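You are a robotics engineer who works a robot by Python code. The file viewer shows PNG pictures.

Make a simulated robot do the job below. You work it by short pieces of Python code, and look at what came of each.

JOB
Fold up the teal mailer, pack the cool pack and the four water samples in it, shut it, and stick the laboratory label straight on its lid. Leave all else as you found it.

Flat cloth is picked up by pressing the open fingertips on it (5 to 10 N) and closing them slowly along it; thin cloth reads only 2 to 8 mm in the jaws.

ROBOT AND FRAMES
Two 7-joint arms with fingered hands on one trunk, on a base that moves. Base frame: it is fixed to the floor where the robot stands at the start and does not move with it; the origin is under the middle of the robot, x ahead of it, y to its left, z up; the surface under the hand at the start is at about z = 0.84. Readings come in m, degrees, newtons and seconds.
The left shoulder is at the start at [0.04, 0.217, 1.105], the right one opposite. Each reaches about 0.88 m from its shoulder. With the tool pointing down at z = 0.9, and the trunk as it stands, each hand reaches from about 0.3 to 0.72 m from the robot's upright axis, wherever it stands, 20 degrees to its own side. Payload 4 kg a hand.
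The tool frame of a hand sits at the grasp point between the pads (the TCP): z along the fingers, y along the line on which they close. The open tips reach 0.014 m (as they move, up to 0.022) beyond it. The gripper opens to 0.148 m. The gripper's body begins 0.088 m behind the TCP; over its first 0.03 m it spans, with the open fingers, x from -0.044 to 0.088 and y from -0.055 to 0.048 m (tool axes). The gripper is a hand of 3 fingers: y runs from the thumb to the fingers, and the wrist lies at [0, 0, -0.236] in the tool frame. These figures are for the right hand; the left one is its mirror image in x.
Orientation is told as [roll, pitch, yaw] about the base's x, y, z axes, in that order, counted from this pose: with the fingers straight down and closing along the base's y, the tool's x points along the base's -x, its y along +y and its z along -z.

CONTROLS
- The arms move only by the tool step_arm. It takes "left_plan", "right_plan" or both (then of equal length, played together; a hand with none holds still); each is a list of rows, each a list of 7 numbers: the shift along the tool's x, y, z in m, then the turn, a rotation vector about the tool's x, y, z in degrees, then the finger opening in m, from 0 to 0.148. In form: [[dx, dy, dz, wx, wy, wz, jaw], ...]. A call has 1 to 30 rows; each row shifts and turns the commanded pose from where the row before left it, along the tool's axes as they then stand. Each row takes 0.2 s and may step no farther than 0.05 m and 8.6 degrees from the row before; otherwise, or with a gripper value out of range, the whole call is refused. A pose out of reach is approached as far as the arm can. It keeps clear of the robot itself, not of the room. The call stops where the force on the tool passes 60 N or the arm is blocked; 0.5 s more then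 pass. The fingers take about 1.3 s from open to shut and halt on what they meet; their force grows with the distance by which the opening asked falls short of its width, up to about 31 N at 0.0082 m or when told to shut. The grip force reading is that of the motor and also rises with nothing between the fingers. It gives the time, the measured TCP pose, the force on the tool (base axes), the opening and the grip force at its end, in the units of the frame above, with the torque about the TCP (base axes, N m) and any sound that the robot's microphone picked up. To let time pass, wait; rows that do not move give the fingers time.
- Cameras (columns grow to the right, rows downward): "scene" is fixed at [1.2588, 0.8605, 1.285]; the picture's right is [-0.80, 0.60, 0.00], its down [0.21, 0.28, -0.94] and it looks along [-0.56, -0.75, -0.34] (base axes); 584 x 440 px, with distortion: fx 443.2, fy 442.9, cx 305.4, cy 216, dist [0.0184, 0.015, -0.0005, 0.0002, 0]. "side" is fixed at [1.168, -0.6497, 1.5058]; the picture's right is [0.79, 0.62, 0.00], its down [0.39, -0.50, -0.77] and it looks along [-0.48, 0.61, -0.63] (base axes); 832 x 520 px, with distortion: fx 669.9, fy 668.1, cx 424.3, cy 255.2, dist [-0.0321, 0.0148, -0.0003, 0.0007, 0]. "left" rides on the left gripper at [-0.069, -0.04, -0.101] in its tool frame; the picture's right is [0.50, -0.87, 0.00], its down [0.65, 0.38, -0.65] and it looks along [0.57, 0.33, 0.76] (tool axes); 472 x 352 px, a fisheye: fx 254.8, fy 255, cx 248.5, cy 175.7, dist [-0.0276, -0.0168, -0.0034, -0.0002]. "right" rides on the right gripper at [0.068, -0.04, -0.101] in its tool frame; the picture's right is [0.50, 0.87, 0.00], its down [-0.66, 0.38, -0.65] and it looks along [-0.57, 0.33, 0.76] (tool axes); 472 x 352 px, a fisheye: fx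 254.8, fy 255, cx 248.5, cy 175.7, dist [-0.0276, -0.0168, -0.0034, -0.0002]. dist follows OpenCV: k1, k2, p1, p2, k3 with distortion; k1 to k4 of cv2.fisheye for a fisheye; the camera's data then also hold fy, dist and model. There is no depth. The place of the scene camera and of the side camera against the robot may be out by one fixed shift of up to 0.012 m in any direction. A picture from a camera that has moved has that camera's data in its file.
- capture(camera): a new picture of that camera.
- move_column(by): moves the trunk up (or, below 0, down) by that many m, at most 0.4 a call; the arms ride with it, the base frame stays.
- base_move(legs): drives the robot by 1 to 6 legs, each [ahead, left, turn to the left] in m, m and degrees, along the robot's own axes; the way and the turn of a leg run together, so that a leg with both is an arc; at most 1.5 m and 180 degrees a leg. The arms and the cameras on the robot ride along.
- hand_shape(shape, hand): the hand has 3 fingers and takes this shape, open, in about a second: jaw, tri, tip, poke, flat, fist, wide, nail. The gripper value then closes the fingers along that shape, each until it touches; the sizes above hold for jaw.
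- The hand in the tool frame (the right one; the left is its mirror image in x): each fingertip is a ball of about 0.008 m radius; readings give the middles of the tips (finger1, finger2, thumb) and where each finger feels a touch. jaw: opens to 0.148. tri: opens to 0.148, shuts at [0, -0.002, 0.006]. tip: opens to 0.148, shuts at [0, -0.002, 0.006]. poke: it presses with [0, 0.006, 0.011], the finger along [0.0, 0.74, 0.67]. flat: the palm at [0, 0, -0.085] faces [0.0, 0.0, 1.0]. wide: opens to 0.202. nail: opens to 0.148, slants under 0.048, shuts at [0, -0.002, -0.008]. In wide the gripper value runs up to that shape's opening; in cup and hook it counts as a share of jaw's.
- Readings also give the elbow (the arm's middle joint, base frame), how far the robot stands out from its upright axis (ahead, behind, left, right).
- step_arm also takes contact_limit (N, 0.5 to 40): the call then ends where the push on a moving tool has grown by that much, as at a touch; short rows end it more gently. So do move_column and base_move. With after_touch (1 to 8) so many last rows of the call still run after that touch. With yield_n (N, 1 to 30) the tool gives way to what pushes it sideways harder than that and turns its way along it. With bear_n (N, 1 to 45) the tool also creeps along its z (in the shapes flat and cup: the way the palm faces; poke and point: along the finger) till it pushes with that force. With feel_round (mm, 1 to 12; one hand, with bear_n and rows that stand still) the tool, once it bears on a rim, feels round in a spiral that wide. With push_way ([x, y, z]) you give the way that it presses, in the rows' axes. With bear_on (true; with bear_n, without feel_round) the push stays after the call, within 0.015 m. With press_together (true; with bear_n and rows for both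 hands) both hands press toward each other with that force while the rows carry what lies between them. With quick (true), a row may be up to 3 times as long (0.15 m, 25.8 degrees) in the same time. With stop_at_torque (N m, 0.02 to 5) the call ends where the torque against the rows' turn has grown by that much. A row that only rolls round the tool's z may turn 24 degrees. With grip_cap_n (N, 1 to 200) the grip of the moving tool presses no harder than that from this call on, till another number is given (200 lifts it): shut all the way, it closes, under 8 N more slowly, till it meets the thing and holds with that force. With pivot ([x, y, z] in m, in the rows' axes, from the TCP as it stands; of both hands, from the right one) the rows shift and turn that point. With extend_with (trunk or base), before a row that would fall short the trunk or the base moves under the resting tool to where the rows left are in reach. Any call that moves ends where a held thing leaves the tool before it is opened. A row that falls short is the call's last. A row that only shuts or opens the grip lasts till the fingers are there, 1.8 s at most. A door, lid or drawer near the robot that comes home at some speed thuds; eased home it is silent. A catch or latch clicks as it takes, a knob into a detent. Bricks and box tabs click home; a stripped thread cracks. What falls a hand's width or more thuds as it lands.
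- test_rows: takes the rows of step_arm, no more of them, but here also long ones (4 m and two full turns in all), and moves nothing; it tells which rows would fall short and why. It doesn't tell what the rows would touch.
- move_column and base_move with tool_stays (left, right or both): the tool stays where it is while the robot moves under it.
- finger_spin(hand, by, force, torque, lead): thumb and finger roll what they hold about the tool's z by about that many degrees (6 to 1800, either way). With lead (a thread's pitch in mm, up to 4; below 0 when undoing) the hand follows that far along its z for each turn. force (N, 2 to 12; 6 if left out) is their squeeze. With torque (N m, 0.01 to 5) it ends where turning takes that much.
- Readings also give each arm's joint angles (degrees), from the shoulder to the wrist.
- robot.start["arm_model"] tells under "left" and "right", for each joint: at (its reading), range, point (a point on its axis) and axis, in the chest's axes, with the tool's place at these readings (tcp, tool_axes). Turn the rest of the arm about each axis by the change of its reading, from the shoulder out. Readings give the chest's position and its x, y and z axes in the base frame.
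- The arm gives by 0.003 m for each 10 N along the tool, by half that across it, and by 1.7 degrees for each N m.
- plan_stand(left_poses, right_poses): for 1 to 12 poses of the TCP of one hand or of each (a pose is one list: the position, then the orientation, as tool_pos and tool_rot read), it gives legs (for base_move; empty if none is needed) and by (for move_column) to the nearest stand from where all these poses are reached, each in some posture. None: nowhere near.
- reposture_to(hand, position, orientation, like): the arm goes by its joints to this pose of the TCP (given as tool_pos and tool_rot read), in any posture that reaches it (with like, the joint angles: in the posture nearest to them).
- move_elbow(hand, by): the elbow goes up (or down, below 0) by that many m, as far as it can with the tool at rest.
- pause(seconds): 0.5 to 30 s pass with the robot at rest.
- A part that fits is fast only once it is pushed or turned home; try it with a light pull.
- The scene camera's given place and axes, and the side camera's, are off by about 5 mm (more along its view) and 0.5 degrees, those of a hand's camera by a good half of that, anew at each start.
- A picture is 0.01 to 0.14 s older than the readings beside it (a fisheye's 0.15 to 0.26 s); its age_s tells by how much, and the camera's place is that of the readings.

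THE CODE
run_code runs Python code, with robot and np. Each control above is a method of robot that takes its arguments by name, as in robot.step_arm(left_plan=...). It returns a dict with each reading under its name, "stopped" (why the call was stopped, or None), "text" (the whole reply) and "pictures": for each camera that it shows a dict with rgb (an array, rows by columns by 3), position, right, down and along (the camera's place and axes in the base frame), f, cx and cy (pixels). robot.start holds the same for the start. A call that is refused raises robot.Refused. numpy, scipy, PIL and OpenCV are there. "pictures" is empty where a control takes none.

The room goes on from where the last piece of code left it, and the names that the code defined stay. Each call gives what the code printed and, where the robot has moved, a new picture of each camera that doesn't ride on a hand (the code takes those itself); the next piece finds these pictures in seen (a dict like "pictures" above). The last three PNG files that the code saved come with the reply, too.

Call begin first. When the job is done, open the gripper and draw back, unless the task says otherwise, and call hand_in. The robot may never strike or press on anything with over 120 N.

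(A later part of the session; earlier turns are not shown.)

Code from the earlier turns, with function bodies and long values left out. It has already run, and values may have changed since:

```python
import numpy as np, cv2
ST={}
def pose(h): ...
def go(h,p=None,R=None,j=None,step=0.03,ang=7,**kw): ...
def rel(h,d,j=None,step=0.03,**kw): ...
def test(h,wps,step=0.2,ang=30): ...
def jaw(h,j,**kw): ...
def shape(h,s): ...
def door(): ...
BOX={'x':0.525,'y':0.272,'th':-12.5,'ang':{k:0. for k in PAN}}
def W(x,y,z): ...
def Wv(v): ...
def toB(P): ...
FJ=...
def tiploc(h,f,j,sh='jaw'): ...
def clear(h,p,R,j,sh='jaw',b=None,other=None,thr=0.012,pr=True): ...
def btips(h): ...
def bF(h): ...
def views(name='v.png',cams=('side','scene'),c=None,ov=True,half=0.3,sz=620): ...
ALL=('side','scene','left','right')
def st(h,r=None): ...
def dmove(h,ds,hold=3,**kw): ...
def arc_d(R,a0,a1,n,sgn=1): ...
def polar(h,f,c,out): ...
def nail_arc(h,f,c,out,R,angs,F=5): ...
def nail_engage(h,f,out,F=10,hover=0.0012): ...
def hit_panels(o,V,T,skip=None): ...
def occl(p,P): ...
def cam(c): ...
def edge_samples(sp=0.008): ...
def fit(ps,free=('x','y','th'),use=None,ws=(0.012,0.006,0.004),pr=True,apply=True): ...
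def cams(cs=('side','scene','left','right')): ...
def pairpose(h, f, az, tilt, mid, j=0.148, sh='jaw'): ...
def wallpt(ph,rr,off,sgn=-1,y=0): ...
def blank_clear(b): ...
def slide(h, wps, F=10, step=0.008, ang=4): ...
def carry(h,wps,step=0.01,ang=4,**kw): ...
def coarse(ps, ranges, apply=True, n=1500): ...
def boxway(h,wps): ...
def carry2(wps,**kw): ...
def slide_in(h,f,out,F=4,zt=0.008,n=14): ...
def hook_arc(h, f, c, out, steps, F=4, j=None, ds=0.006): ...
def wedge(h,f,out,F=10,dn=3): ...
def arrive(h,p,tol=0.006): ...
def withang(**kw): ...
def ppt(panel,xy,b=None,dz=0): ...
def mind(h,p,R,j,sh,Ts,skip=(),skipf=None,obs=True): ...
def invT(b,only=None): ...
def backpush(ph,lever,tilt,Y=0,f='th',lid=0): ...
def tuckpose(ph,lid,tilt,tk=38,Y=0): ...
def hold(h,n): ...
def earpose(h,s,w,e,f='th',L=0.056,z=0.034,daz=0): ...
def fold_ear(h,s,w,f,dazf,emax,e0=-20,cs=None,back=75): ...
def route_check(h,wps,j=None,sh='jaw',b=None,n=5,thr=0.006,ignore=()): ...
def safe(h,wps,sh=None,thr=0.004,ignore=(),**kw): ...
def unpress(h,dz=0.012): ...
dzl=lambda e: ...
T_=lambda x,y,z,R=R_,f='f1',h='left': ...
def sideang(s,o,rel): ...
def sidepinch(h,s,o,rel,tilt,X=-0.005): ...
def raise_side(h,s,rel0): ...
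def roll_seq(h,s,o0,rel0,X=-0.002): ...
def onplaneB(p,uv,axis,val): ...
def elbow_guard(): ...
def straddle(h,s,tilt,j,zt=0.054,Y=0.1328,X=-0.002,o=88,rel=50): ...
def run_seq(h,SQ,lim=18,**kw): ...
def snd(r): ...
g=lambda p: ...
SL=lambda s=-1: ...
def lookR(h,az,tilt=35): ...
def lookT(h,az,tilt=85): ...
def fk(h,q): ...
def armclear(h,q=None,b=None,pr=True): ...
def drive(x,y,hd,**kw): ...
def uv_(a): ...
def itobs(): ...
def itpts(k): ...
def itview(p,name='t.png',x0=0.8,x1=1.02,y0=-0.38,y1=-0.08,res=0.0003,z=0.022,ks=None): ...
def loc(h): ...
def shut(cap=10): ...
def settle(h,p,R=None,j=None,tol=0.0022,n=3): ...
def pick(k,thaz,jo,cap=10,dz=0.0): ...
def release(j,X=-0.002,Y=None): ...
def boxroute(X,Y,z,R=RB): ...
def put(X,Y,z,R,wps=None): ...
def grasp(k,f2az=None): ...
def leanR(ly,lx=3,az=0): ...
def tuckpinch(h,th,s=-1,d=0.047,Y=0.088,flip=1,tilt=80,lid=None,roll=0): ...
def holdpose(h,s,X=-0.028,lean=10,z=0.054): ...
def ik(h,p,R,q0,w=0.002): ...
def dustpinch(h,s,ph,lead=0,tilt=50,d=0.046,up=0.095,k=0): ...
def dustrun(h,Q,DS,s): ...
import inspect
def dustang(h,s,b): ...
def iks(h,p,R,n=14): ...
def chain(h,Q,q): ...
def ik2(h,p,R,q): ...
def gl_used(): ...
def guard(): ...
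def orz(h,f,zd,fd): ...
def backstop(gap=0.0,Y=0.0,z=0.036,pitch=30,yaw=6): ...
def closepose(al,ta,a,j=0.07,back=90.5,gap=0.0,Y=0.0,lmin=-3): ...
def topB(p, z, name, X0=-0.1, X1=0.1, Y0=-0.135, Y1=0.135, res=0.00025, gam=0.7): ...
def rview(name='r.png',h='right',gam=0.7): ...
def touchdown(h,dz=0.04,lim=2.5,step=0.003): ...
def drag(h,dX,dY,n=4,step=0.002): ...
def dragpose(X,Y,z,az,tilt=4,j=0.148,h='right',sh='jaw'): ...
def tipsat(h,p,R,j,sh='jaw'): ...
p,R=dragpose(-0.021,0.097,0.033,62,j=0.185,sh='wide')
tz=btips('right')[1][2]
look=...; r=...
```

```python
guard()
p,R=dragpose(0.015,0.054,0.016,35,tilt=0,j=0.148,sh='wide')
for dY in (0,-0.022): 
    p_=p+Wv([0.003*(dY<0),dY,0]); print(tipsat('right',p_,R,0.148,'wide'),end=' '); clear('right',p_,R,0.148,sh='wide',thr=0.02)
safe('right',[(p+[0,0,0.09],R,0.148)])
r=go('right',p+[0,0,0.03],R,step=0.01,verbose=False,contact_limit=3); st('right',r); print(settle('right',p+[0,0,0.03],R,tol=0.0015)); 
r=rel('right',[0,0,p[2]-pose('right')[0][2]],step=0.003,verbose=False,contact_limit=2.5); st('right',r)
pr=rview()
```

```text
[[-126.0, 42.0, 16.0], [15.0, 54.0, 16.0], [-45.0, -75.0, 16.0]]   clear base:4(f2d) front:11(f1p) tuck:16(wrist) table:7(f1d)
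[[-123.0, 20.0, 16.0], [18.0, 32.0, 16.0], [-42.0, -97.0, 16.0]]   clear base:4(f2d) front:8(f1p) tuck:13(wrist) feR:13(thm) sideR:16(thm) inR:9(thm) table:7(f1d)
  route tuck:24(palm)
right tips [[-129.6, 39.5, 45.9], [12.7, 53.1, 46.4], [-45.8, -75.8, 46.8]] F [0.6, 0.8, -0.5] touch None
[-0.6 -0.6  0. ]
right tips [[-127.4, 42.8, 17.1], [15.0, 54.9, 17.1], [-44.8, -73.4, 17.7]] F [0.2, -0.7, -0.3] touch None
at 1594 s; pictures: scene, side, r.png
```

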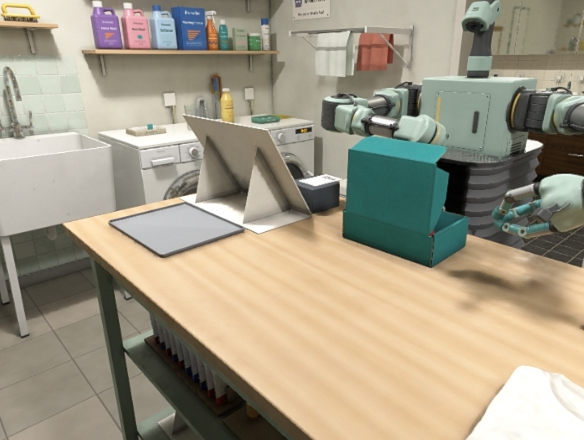

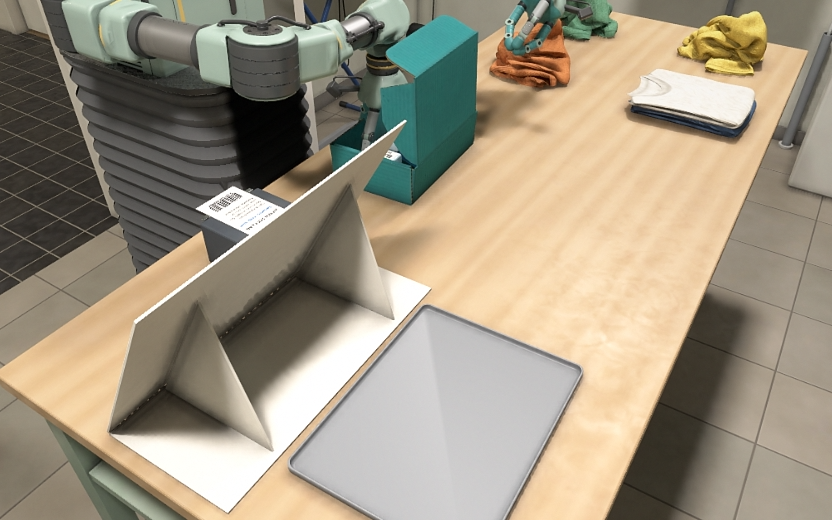

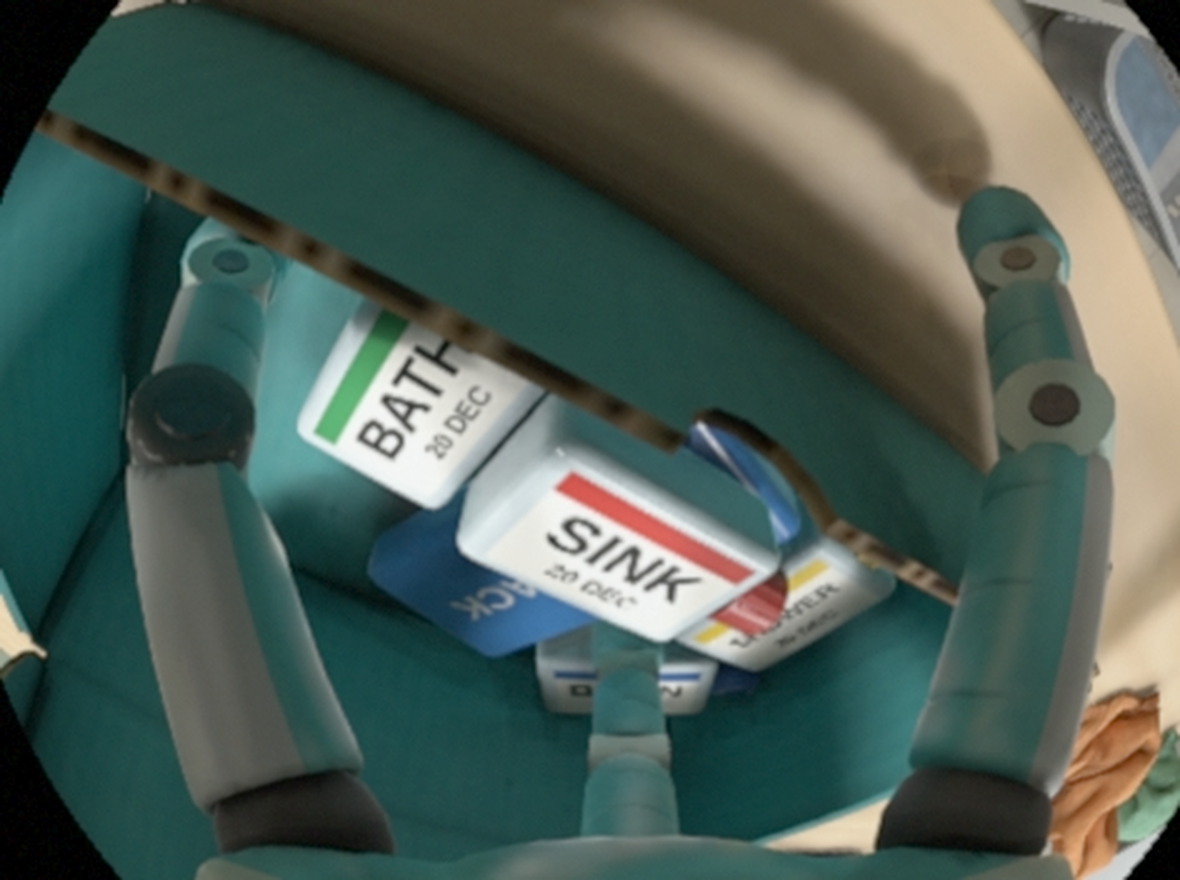

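```python
p,R=pose('right')
r=go('right',p+Wv([-0.004,-0.012,0]),R,step=0.003,verbose=False,contact_limit=5); st('right',r)
r=go('right',p+Wv([-0.006,-0.026,0]),R,step=0.003,verbose=False,contact_limit=5); st('right',r)
p,R=pose('right')
r=go('right',p+Wv([0.002,0.005,0]),R,step=0.003,verbose=False)
r=rel('right',[0,0,0.035],step=0.005,verbose=False); st('right',r)
r=rel('right',[0,0,0.06],step=0.015,verbose=False)
pr=look()
```

```text
right tips [[-130.2, 30.0, 16.8], [11.7, 41.2, 16.4], [-47.7, -86.2, 17.4]] F [-0.1, 0.8, -0.5] touch [None, [8.5, 34.2, 21.1], None]
right tips [[-134.6, 16.7, 16.9], [7.8, 29.0, 16.4], [-52.1, -99.5, 17.5]] F [-0.6, 0.4, -0.1] touch [None, [3.2, 22.4, 22.0], None]
right tips [[-132.0, 22.5, 53.2], [10.5, 34.7, 53.0], [-49.4, -93.7, 54.0]] F [0.0, 0.1, 0.0] touch None
  route 
fit {'x': (0.4756, 0.0001), 'y': (0.1923, 0.0001), 'th': (8.9, 0.1)} n [207, 210, 127, 48] med 0.46
at 1609 s; pictures: scene, side, t1.png
```

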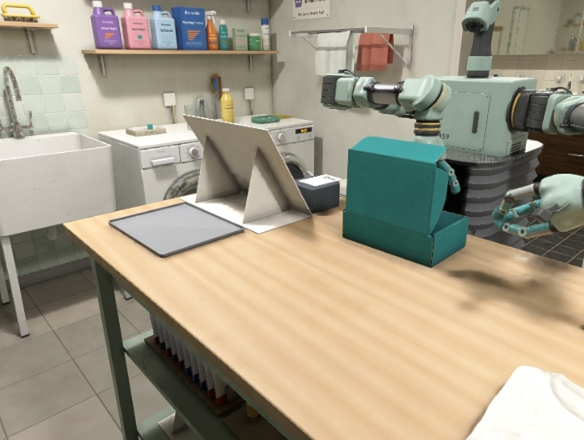

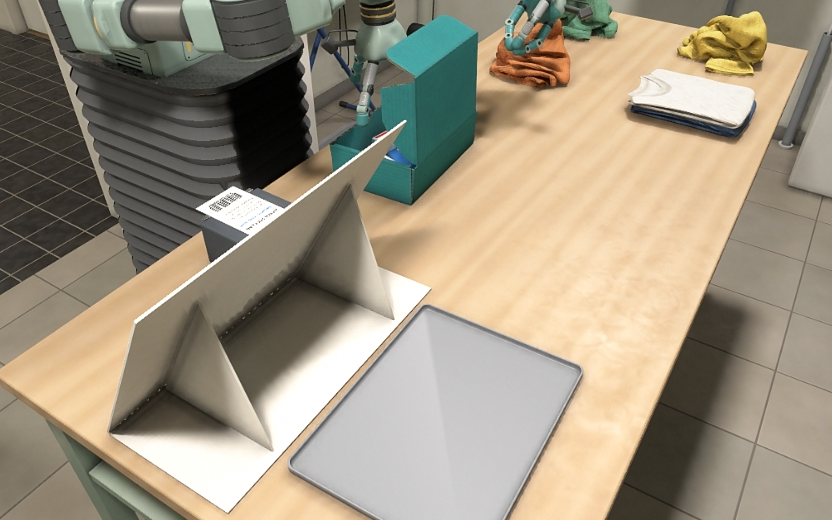

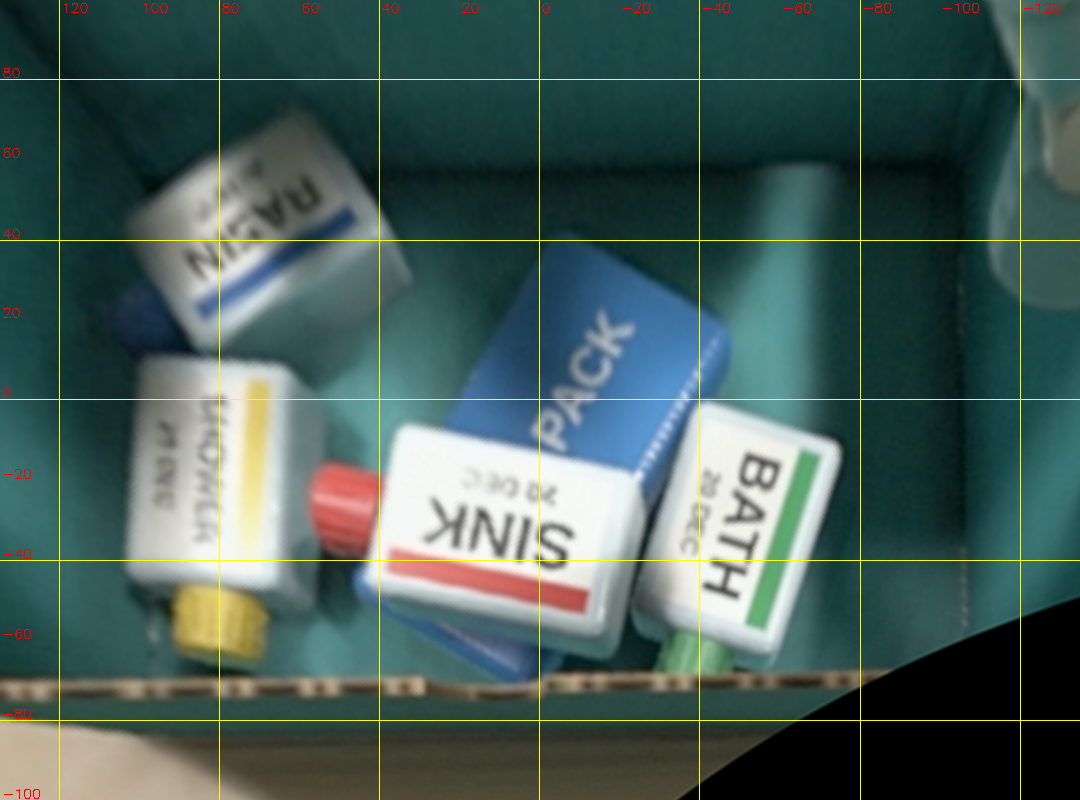

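```python
guard()
def padmove(X,Y,z,dX,dY,az=0,tilt=5,j=0.19,n=6,run=True):
    p,R=dragpose(X,Y,z,az,tilt=tilt,j=j,sh='wide')
    for d_ in ((0,0,0.08),(0,0,-0.003),(dX,dY,-0.003)):
        p_=p+Wv(d_); print(tipsat('right',p_,R,j,'wide'),end=' '); clear('right',p_,R,j,sh='wide',thr=0.015)
    if not run: return
    safe('right',[(p+[0,0,0.085],R,j)])
    r=go('right',p+[0,0,0.02],R,step=0.01,verbose=False,contact_limit=3); print(r['stopped'],settle('right',p+[0,0,0.02],R,tol=0.0015))
    r=touchdown('right',0.026); tz=btips('right')[1][2]
    if r['stopped'] and abs(tz-z*1000)<4.5: r=drag('right',dX,dY,n)
    else: print('unexpected height')
    r=rel('right',[0,0,0.02],step=0.005,verbose=False); st('right',r)
    r=rel('right',[0,0,0.065],step=0.015,verbose=False)
padmove(0.036,0.076,0.033,0.002,-0.022,run=False)
p,R=dragpose(0.036,0.076,0.033,0,tilt=5,j=0.19,sh='wide'); test('right',[(p+[0,0,0.085],R),(p,R)])
```

```text
[[-118.0, 165.0, 100.0], [36.0, 76.0, 113.0], [-118.0, -13.0, 100.0]]   clear 
[[-118.0, 165.0, 17.0], [36.0, 76.0, 30.0], [-118.0, -13.0, 17.0]]   clear front:6(thp) feL:8(f1p) sideL:10(f1p) spL:13(f1p) inL:14(f1p) table:8(thd)
[[-116.0, 143.0, 17.0], [38.0, 54.0, 30.0], [-116.0, -35.0, 17.0]]   clear front:4(f1p) feL:8(f1p) sideL:13(f1p) spL:14(f1p) inL:14(f1p) table:8(thd)
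right test: every row is in reach
right fingertips at the last pose, as now bent (base frame): [[0.336, 0.334, 0.857], [0.497, 0.272, 0.87], [0.362, 0.162, 0.856]]
at 1611 s; pictures: scene, side
```

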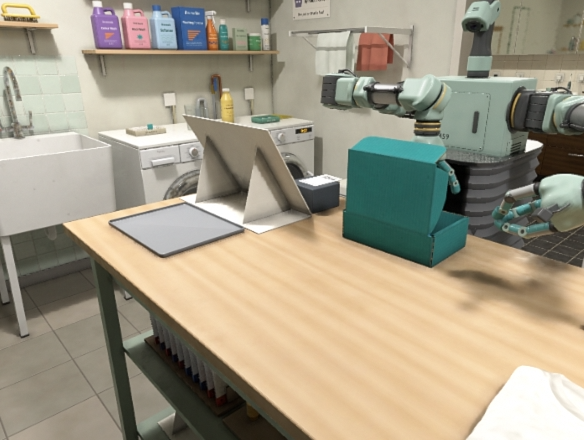

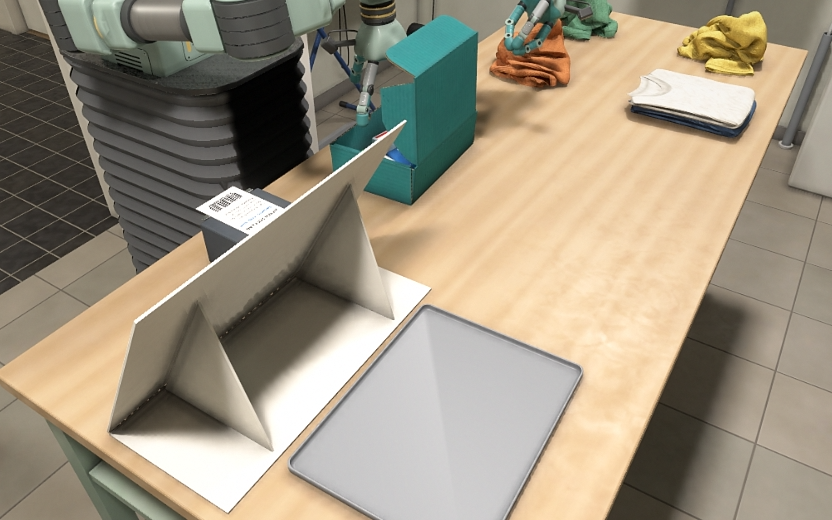

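```python
padmove(0.035,0.076,0.033,0.002,-0.023,tilt=4,j=0.196,n=5)
pr=look()
```

```text
[[-124.0, 168.0, 102.0], [35.0, 76.0, 113.0], [-124.0, -16.0, 102.0]]   clear 
[[-124.0, 168.0, 19.0], [35.0, 76.0, 30.0], [-124.0, -16.0, 19.0]]   clear front:9(thp) feL:11(f1p) sideL:13(f1p) table:10(thd)
[[-122.0, 145.0, 19.0], [37.0, 53.0, 30.0], [-122.0, -39.0, 19.0]]   clear front:8(f1p) feL:12(f1p) table:10(thd)
  route dustL:23(f2d)
None [ 0.  -1.  -0.7]
STOP: stopped in row 9 (right hand): the force on the tool changed by as much as was asked; the commanded pose now l
right tips [[-123.4, 169.2, 18.4], [37.0, 76.9, 31.1], [-123.0, -14.6, 19.7]] F [1.3, -0.6, 2.6] touch [None, [36.8, 77.2, 23.8], None]
right tips [[-123.4, 146.1, 14.9], [38.4, 55.1, 30.6], [-122.0, -37.7, 16.0]] F [0.2, 2.0, 5.2] touch [None, [38.3, 55.7, 24.7], None]
right tips [[-122.6, 146.3, 32.7], [38.2, 52.6, 46.1], [-122.5, -37.5, 34.1]] F [-0.1, 0.0, 0.3] touch None
  route front:21(thd)
fit {'x': (0.4757, 0.0001), 'y': (0.1921, 0.0001), 'th': (9.0, 0.1)} n [205, 210, 119, 59] med 0.41
at 1633 s; pictures: scene, side, t1.png
```

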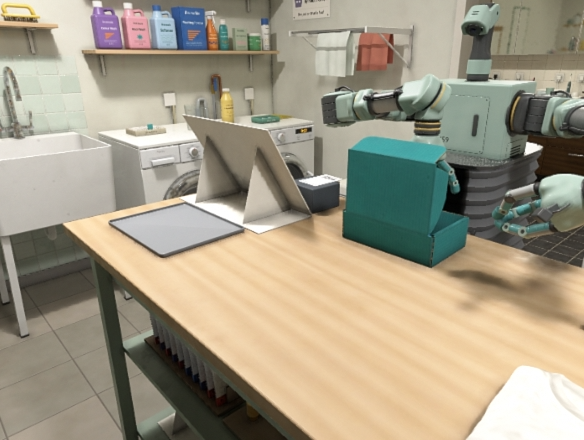

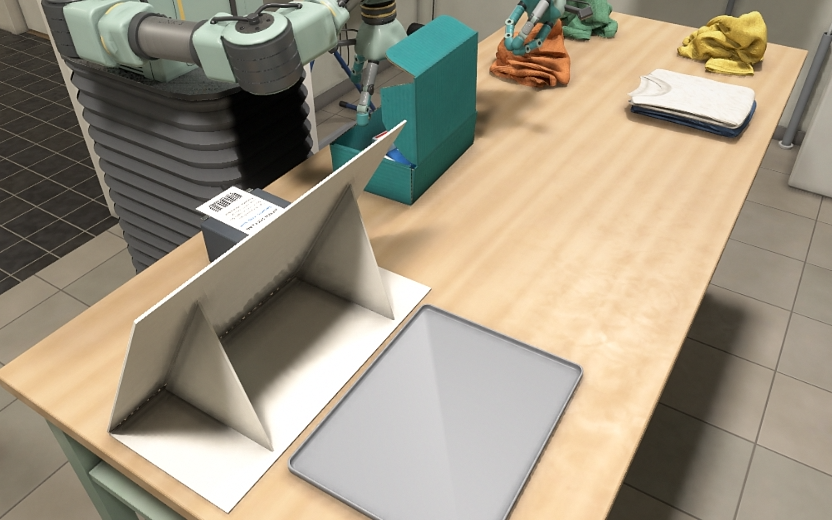

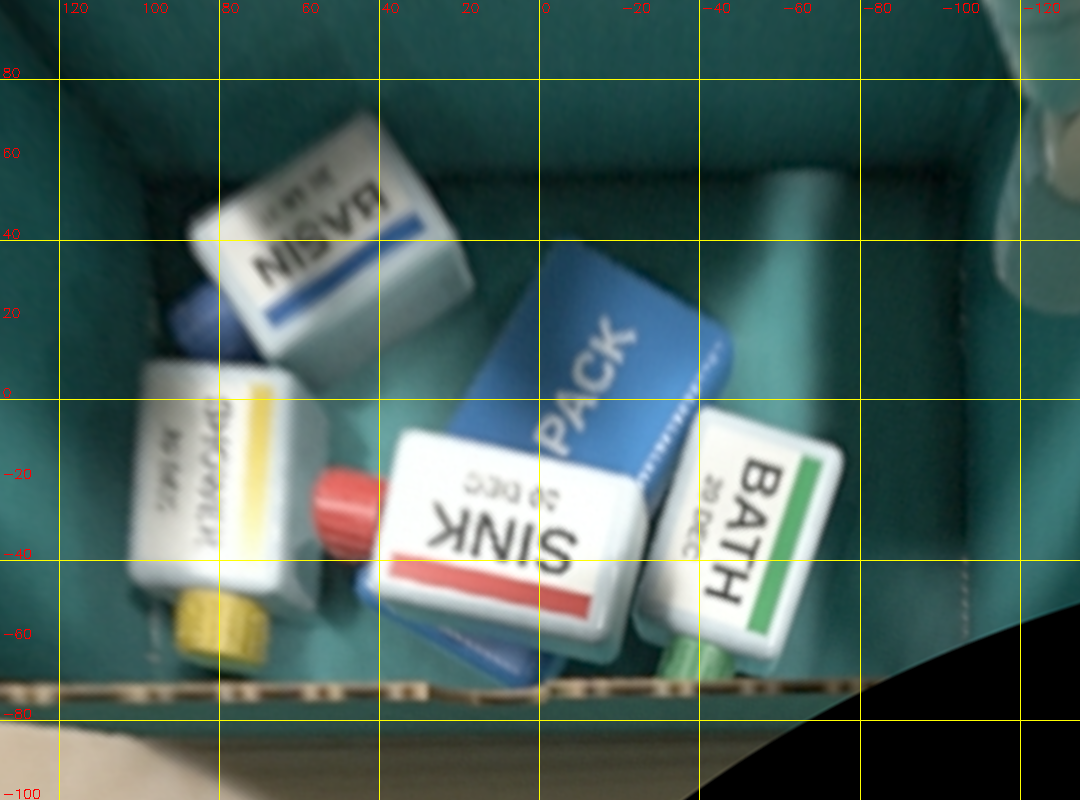

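```python
padmove(-0.021,0.085,0.033,0.0,-0.013,tilt=4,j=0.196,n=5)
padmove(-0.034,-0.053,0.033,0.028,-0.021,tilt=4,j=0.196,n=5)
pr=look()
```

```text
[[-180.0, 177.0, 102.0], [-21.0, 85.0, 113.0], [-180.0, -7.0, 102.0]]   clear 
[[-180.0, 177.0, 19.0], [-21.0, 85.0, 30.0], [-180.0, -7.0, 19.0]]   clear front:5(f2p)
[[-180.0, 164.0, 19.0], [-21.0, 72.0, 30.0], [-180.0, -20.0, 19.0]]   clear front:5(f2p)
  route dustL:23(f2d)
None [-0.7  0.1  0.1]
STOP: stopped in row 9 (right hand): the force on the tool changed by as much as was asked; the commanded pose now l
right tips [[-180.3, 178.6, 18.5], [-20.2, 86.1, 31.1], [-178.0, -5.4, 20.4]] F [0.2, -0.1, 3.1] touch [None, [-19.9, 86.6, 24.9], None]
right tips [[-181.7, 166.1, 17.0], [-20.5, 73.4, 30.7], [-178.7, -17.9, 18.8]] F [1.5, 1.1, 6.3] touch [None, [-20.7, 73.6, 25.5], None]
right tips [[-180.1, 164.9, 35.2], [-19.7, 73.2, 45.2], [-177.5, -19.2, 36.3]] F [-0.4, 0.5, -0.1] touch None
[[-193.0, 39.0, 102.0], [-34.0, -53.0, 113.0], [-193.0, -145.0, 102.0]]   clear 
[[-193.0, 39.0, 19.0], [-34.0, -53.0, 30.0], [-193.0, -145.0, 19.0]]   clear front:-3(f2p)
[[-165.0, 18.0, 19.0], [-6.0, -74.0, 30.0], [-165.0, -166.0, 19.0]]   clear table:10(thd)
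  route 
None [-0.5  0.4  0.7]
STOP: stopped in row 9 (right hand): the force on the tool changed by as much as was asked; the commanded pose now l
right tips [[-194.3, 38.1, 19.7], [-34.4, -53.8, 33.2], [-191.5, -145.9, 23.1]] F [-0.6, -0.6, 0.5] touch [None, [-33.5, -53.8, 25.9], None]
right tips [[-165.3, 18.9, 15.6], [-4.2, -72.2, 30.2], [-163.1, -165.1, 18.8]] F [-1.5, 1.2, 6.1] touch [None, [-3.9, -73.1, 24.2], None]
right tips [[-164.8, 18.3, 34.6], [-4.8, -74.5, 46.3], [-162.9, -165.8, 37.2]] F [0.6, 0.7, 0.3] touch None
  route front:25(thd) sideR:24(thd)
fit {'x': (0.4758, 0.0001), 'y': (0.192, 0.0001), 'th': (8.9, 0.1)} n [203, 209, 132, 44] med 0.44
at 1671 s; pictures: scene, side, t1.png
```

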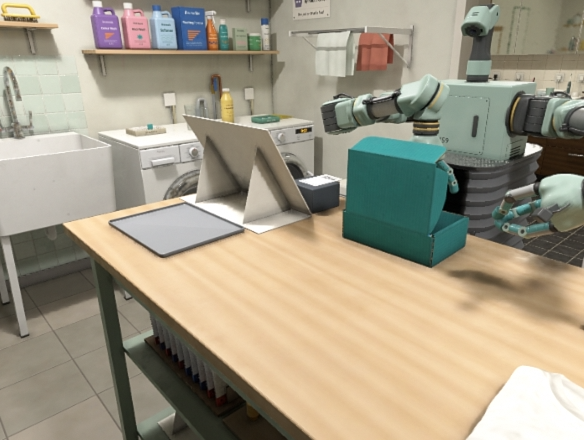

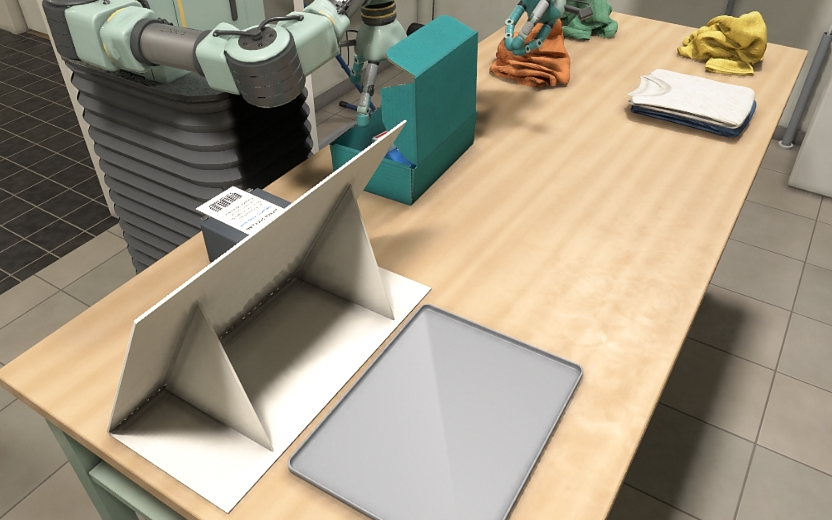

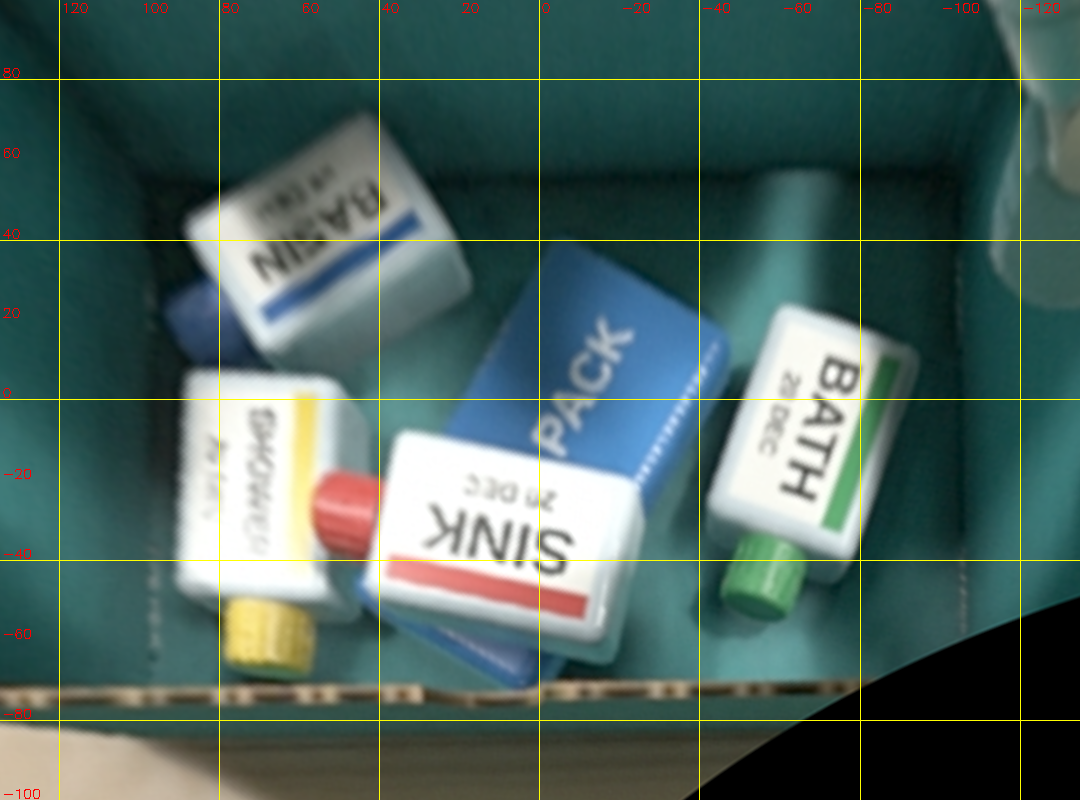

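```python
padmove(0.010,-0.008,0.028,0.019,-0.006,tilt=3,j=0.196,n=7)
pr=look()
```

```text
[[-149.0, 84.0, 100.0], [10.0, -8.0, 108.0], [-149.0, -100.0, 100.0]]   clear 
[[-149.0, 84.0, 17.0], [10.0, -8.0, 25.0], [-149.0, -100.0, 17.0]]   clear base:13(f2d) table:8(thd)
[[-130.0, 78.0, 17.0], [29.0, -14.0, 25.0], [-130.0, -106.0, 17.0]]   clear base:13(f2d) front:13(f1p) table:8(thd)
  route 
None [-1.1 -0.6 -0.3]
STOP: stopped in row 9 (right hand): the force on the tool changed by as much as was asked; the commanded pose now l
right tips [[-148.3, 83.8, 17.1], [12.4, -7.8, 27.0], [-148.8, -98.8, 18.8]] F [-0.7, -0.4, 2.2] touch [None, [12.0, -7.5, 22.1], None]
right tips [[-131.1, 78.1, 13.9], [28.3, -12.8, 26.6], [-130.6, -104.6, 15.3]] F [-3.0, 2.0, 7.8] touch [None, [28.0, -12.6, 21.4], None]
right tips [[-129.7, 78.2, 32.2], [30.5, -14.9, 41.1], [-130.2, -104.4, 34.1]] F [0.4, 0.6, -0.6] touch None
  route front:21(thd)
fit {'x': (0.4758, 0.0001), 'y': (0.1921, 0.0001), 'th': (9.0, 0.1)} n [202, 209, 135, 60] med 0.51
at 1693 s; pictures: scene, side, t1.png
```

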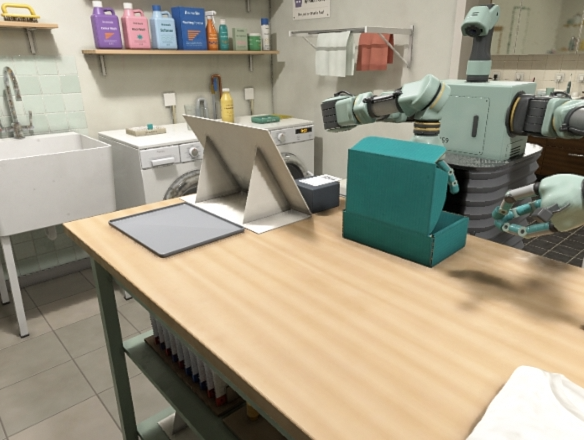

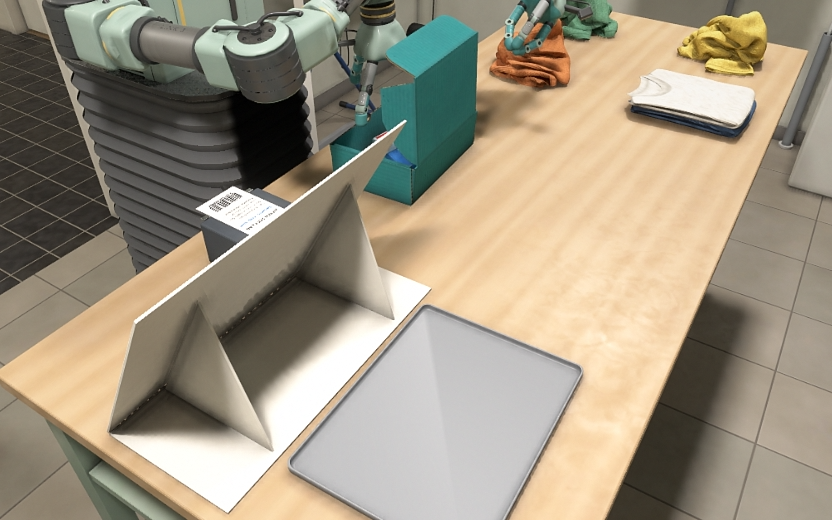

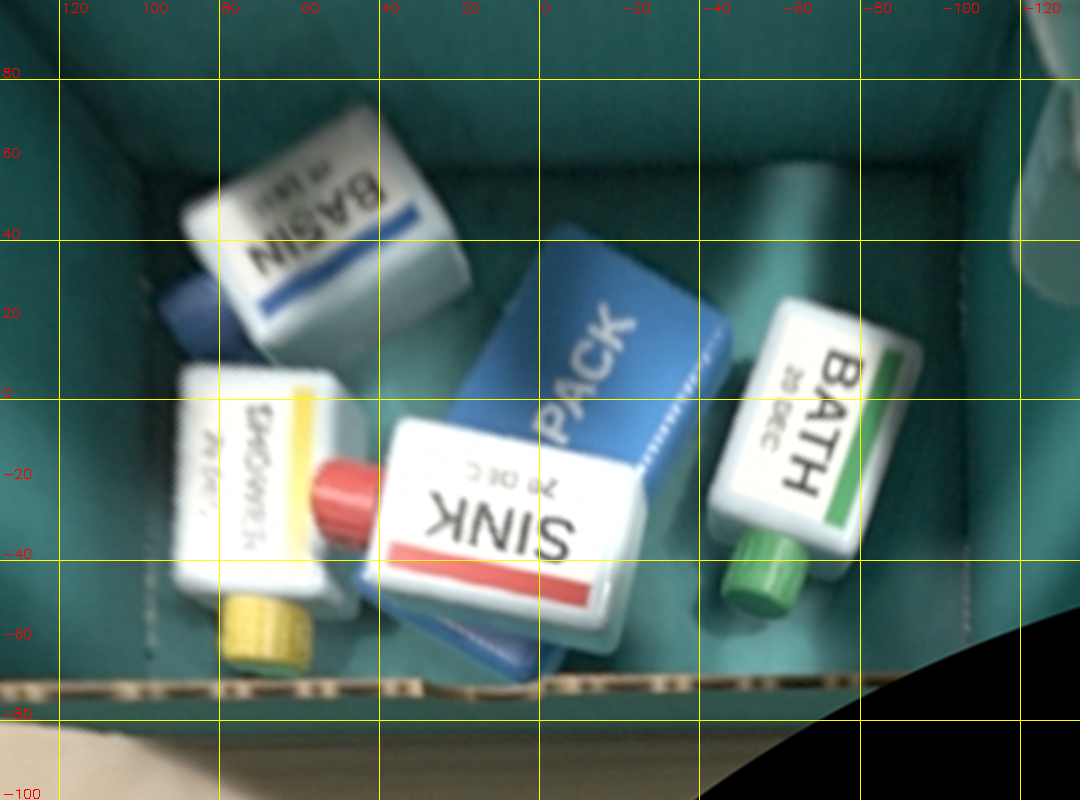

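```python
guard()
p,R=pose('right')
r=go('right',p+Wv([-0.03,0,0.03]),R,0.14,verbose=False)
shape('right','jaw'); jaw('right',0.07)
b1=fit(cams(),('x','y','th','back','lid','tuck','front','dustL','dustR'),apply=True)
CS=((1,66,0.034,86,14),(11,72,0.035,88,10),(21,76,0.036,90,6),(31,79,0.037,90.5,2),(41,84,0.038,90.5,0),(50,95,0.040,90.5,0),(56,103,0.041,90.5,0),(64,103,0.041,90.5,0),(70,103,0.039,90.5,0))
YC=0.0
QC=[closepose(al,ta,a,back=bk,lmin=lm,Y=YC) for al,ta,a,bk,lm in CS]
p0_,R0_=QC[0][:2]
wps=[(W(-0.09,0.0,0.22),R0_,0.07),(W(-0.07,0.0,0.29),R0_,0.07),(p0_+[0,0,0.025],R0_,0.07)]
test('right',[(w[0],w[1]) for w in wps]+[(q_[0],q_[1]) for q_ in QC])
route_check('right',wps,sh='jaw',thr=0.004,ignore=())
for q_,c_ in zip(QC,CS): print(c_[:2],round(q_[3]),end=' '); clear('right',q_[0],q_[1],0.07,b=q_[2],thr=0.015)
pb,Rb=backstop(0.0,Y=0.0,z=0.04); pb2,_=backstop(0.025,Y=0.0,z=0.04); pb3,_=backstop(0.025,Y=0.2,z=0.07)
test('left',[(pb3,Rb),(pb2,Rb),(pb,Rb)])
```

```text
right pos [0.3961, 0.1927, 0.9799] rot [1.6, -3.3, 16.3] F [-0.2, -0.6, 0.3] w 0.0671 g 0.0
fit {'x': (0.476, 0.0002), 'y': (0.192, 0.0001), 'th': (8.9, 0.1), 'back': (86.2, 0.2), 'lid': (4.8, 0.4), 'tuck': (65.5, 0.3), 'front': (88.1, 0.6), 'dustL': (89.8, 0.6), 'dustR': (92.6, 0.8)} n [206, 212, 134, 58] med 0.45
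right test: every row is in reach
right fingertips at the last pose, as now bent (base frame): [[0.397, 0.18, 0.929], [0.446, 0.225, 0.962], [0.457, 0.152, 0.961]]
  route tuck:10(f1d)
(1, 66) 14   clear tuck:-1(f1d)
(11, 72) 10   clear tuck:-1(f1d)
(21, 76) 6   clear tuck:-1(f1d)
(31, 79) 2   clear lid:12(f2d) tuck:-1(f1d)
(41, 84) 0   clear lid:2(f2d) tuck:-1(f1d)
(50, 95) 11   clear lid:-1(f2d) tuck:-1(f1d)
(56, 103) 19   clear lid:-1(f2d) tuck:-1(f1d)
(64, 103) 27   clear lid:-1(f2d) tuck:-1(f1d)
(70, 103) 30   clear front:5(f1d) lid:-1(f2d) tuck:-1(f1d)
left test: left hand would fall short: row 1 (row 1: the arm is stretched; short by 0.031 m and 0.0 degrees; another posture of the arm reaches the last pose; with extend_with the robot looks for a place from which the rows are in reach)
left fingertips at the last pose, as now bent (base frame): [[0.604, 0.207, 0.872], [0.595, 0.204, 0.877], [0.604, 0.203, 0.881]]
at 1703 s; pictures: scene, side
```

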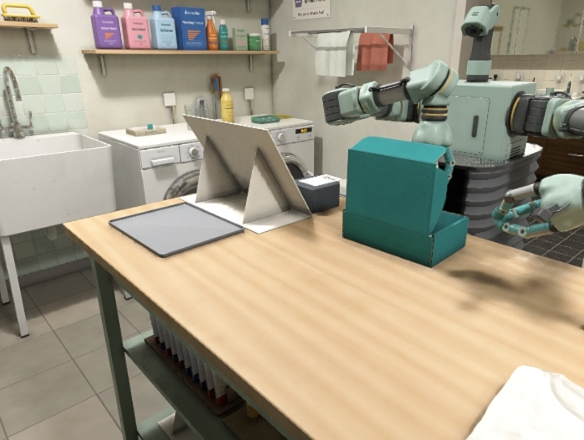

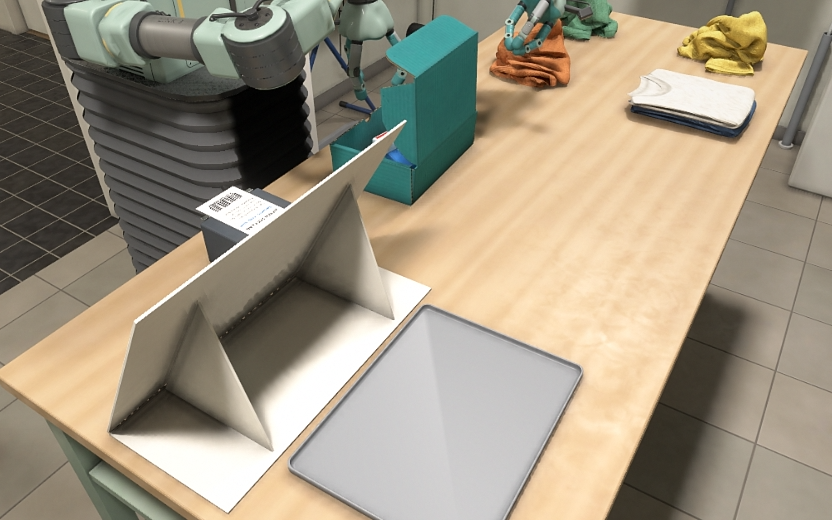

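```python
safe('right',wps); st('right'); armclear('right')
pb2,Rb=backstop(0.016,Y=0.0,z=0.04); pb3,_=backstop(0.014,Y=0.13,z=0.07)
wl=[(pb3,Rb,0.0),(pb2,Rb,0.0)]
test('left',[(pb3,Rb),(pb2,Rb)])
safe('left',wl); st('left'); armclear('left'); print(ST['left_joint angles'],door())
b1=fit(cams(),('x','y','th','back','lid','tuck'),apply=True)
views('v.png',ALL,c=W(0.02,0.0,0.15),half=0.27)
```

```text
route tuck:10(f1d)
right tips [[54.0, 1.0, 274.7], [116.7, 38.2, 290.5], [116.5, -35.5, 290.5]] F [-0.2, -0.5, 0.0] touch None
  arm right {}
left test: every row is in reach
left fingertips at the last pose, as now bent (base frame): [[0.619, 0.21, 0.872], [0.611, 0.206, 0.876], [0.62, 0.205, 0.881]]
  route back:8(f2p) lid:8(f2p) beL:10(f2p) sideL:15(f2p) spL:16(f2p) inL:16(f2p) dustL:8(f2p) table:17(f1p)
left tips [[144.2, -4.4, 32.0], [135.7, -7.0, 36.2], [144.7, -8.4, 41.6]] F [0.0, 0.0, -0.2] touch None
  arm left {'lid': 61, 'tuck': 79, 'dustL': 61}
[84.2, 29.6, -101.1, 55.5, -44.5, 76.2, -80.7] 0.165
fit {'x': (0.4763, 0.0002), 'y': (0.1918, 0.0001), 'th': (9.7, 0.1), 'back': (85.3, 0.3), 'lid': (6.2, 0.4), 'tuck': (65.9, 0.3)} n [169, 129, 32, 54] med 0.34
at 1717 s; pictures: scene, side, v.png
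```

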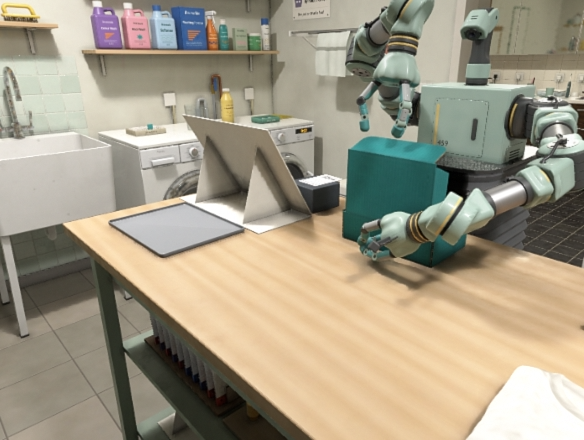

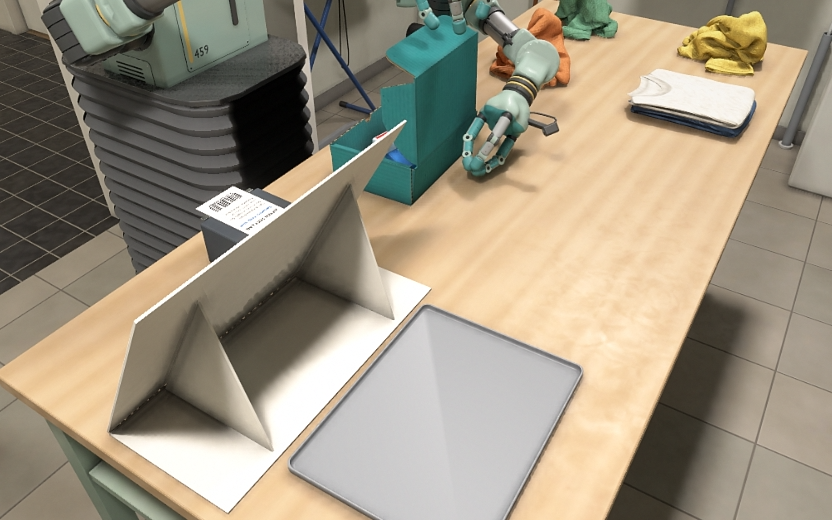

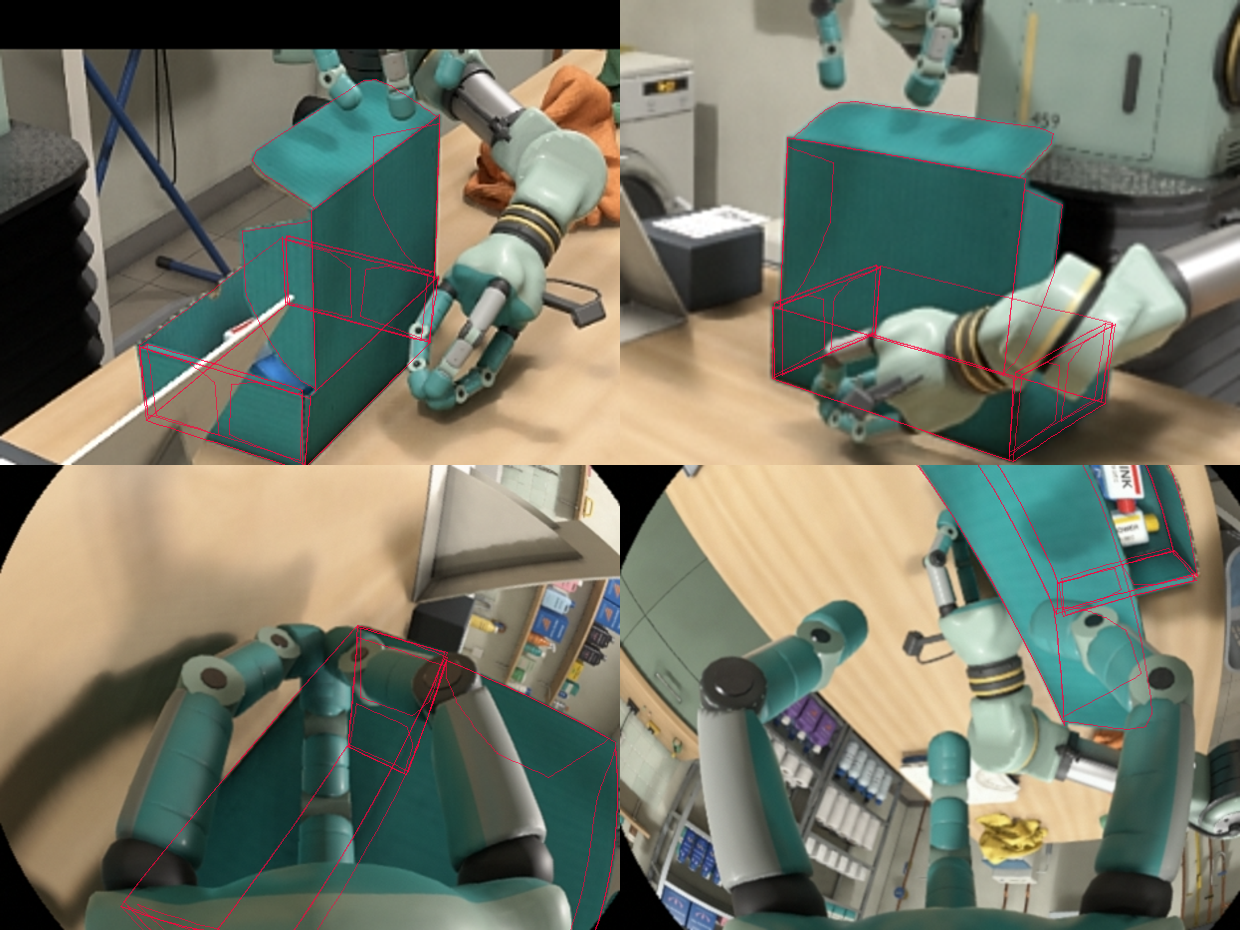

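```python
guard()
BOX.update(x=0.476,y=0.192,th=9.0)
def closerun(rows,Y=0.0,fmax=12):
    for al,ta,a,bk,lm in rows:
        p,R,b,lam=closepose(al,ta,a,back=bk,lmin=lm,Y=Y)
        for i in range(3):
            r=go('right',p,R,step=0.005,ang=3,verbose=False)
            if not (r['stopped'] and 'left the tool' in r['stopped']): break
        print((al,ta),end=' '); st('right',r)
        BOX['ang'].update(b['ang'])
        if r['stopped'] or np.linalg.norm(ST['right_contact_force'])>fmax: print('halt'); break
    b1=fit(cams(),('x','y','th','back','lid','tuck'),apply=True); print('alpha',round(BOX['ang']['back']+BOX['ang']['lid']-90,1),'leftF',bF('left'))
    views('v.png',ALL,c=W(0.0,0.0,0.12),half=0.22)
closerun(CS[:3])
```

```text
(1, 66) right tips [[54.5, -0.7, 250.3], [117.2, 36.4, 266.1], [116.9, -37.4, 266.1]] F [-0.2, -0.4, 1.2] touch None
(11, 72) right tips [[19.0, -0.9, 239.3], [82.9, 35.9, 249.6], [82.5, -37.8, 250.1]] F [-0.4, -0.3, 0.5] touch [[20.1, -0.3, 229.4], None, None]
(21, 76) right tips [[-13.5, -0.5, 223.2], [50.9, 37.5, 229.4], [50.7, -36.2, 229.5]] F [0.3, -0.0, 2.0] touch [[-12.0, 2.6, 214.5], None, None]
fit {'x': (0.4761, 0.0002), 'y': (0.1918, 0.0002), 'th': (9.7, 0.1), 'back': (89.5, 0.2), 'lid': (23.8, 0.2), 'tuck': (73.1, 0.2)} n [163, 138, 24, 132] med 0.39
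alpha 23.3 leftF [0.1, -0.6, 0.6]
at 1731 s; pictures: scene, side, v.png
```

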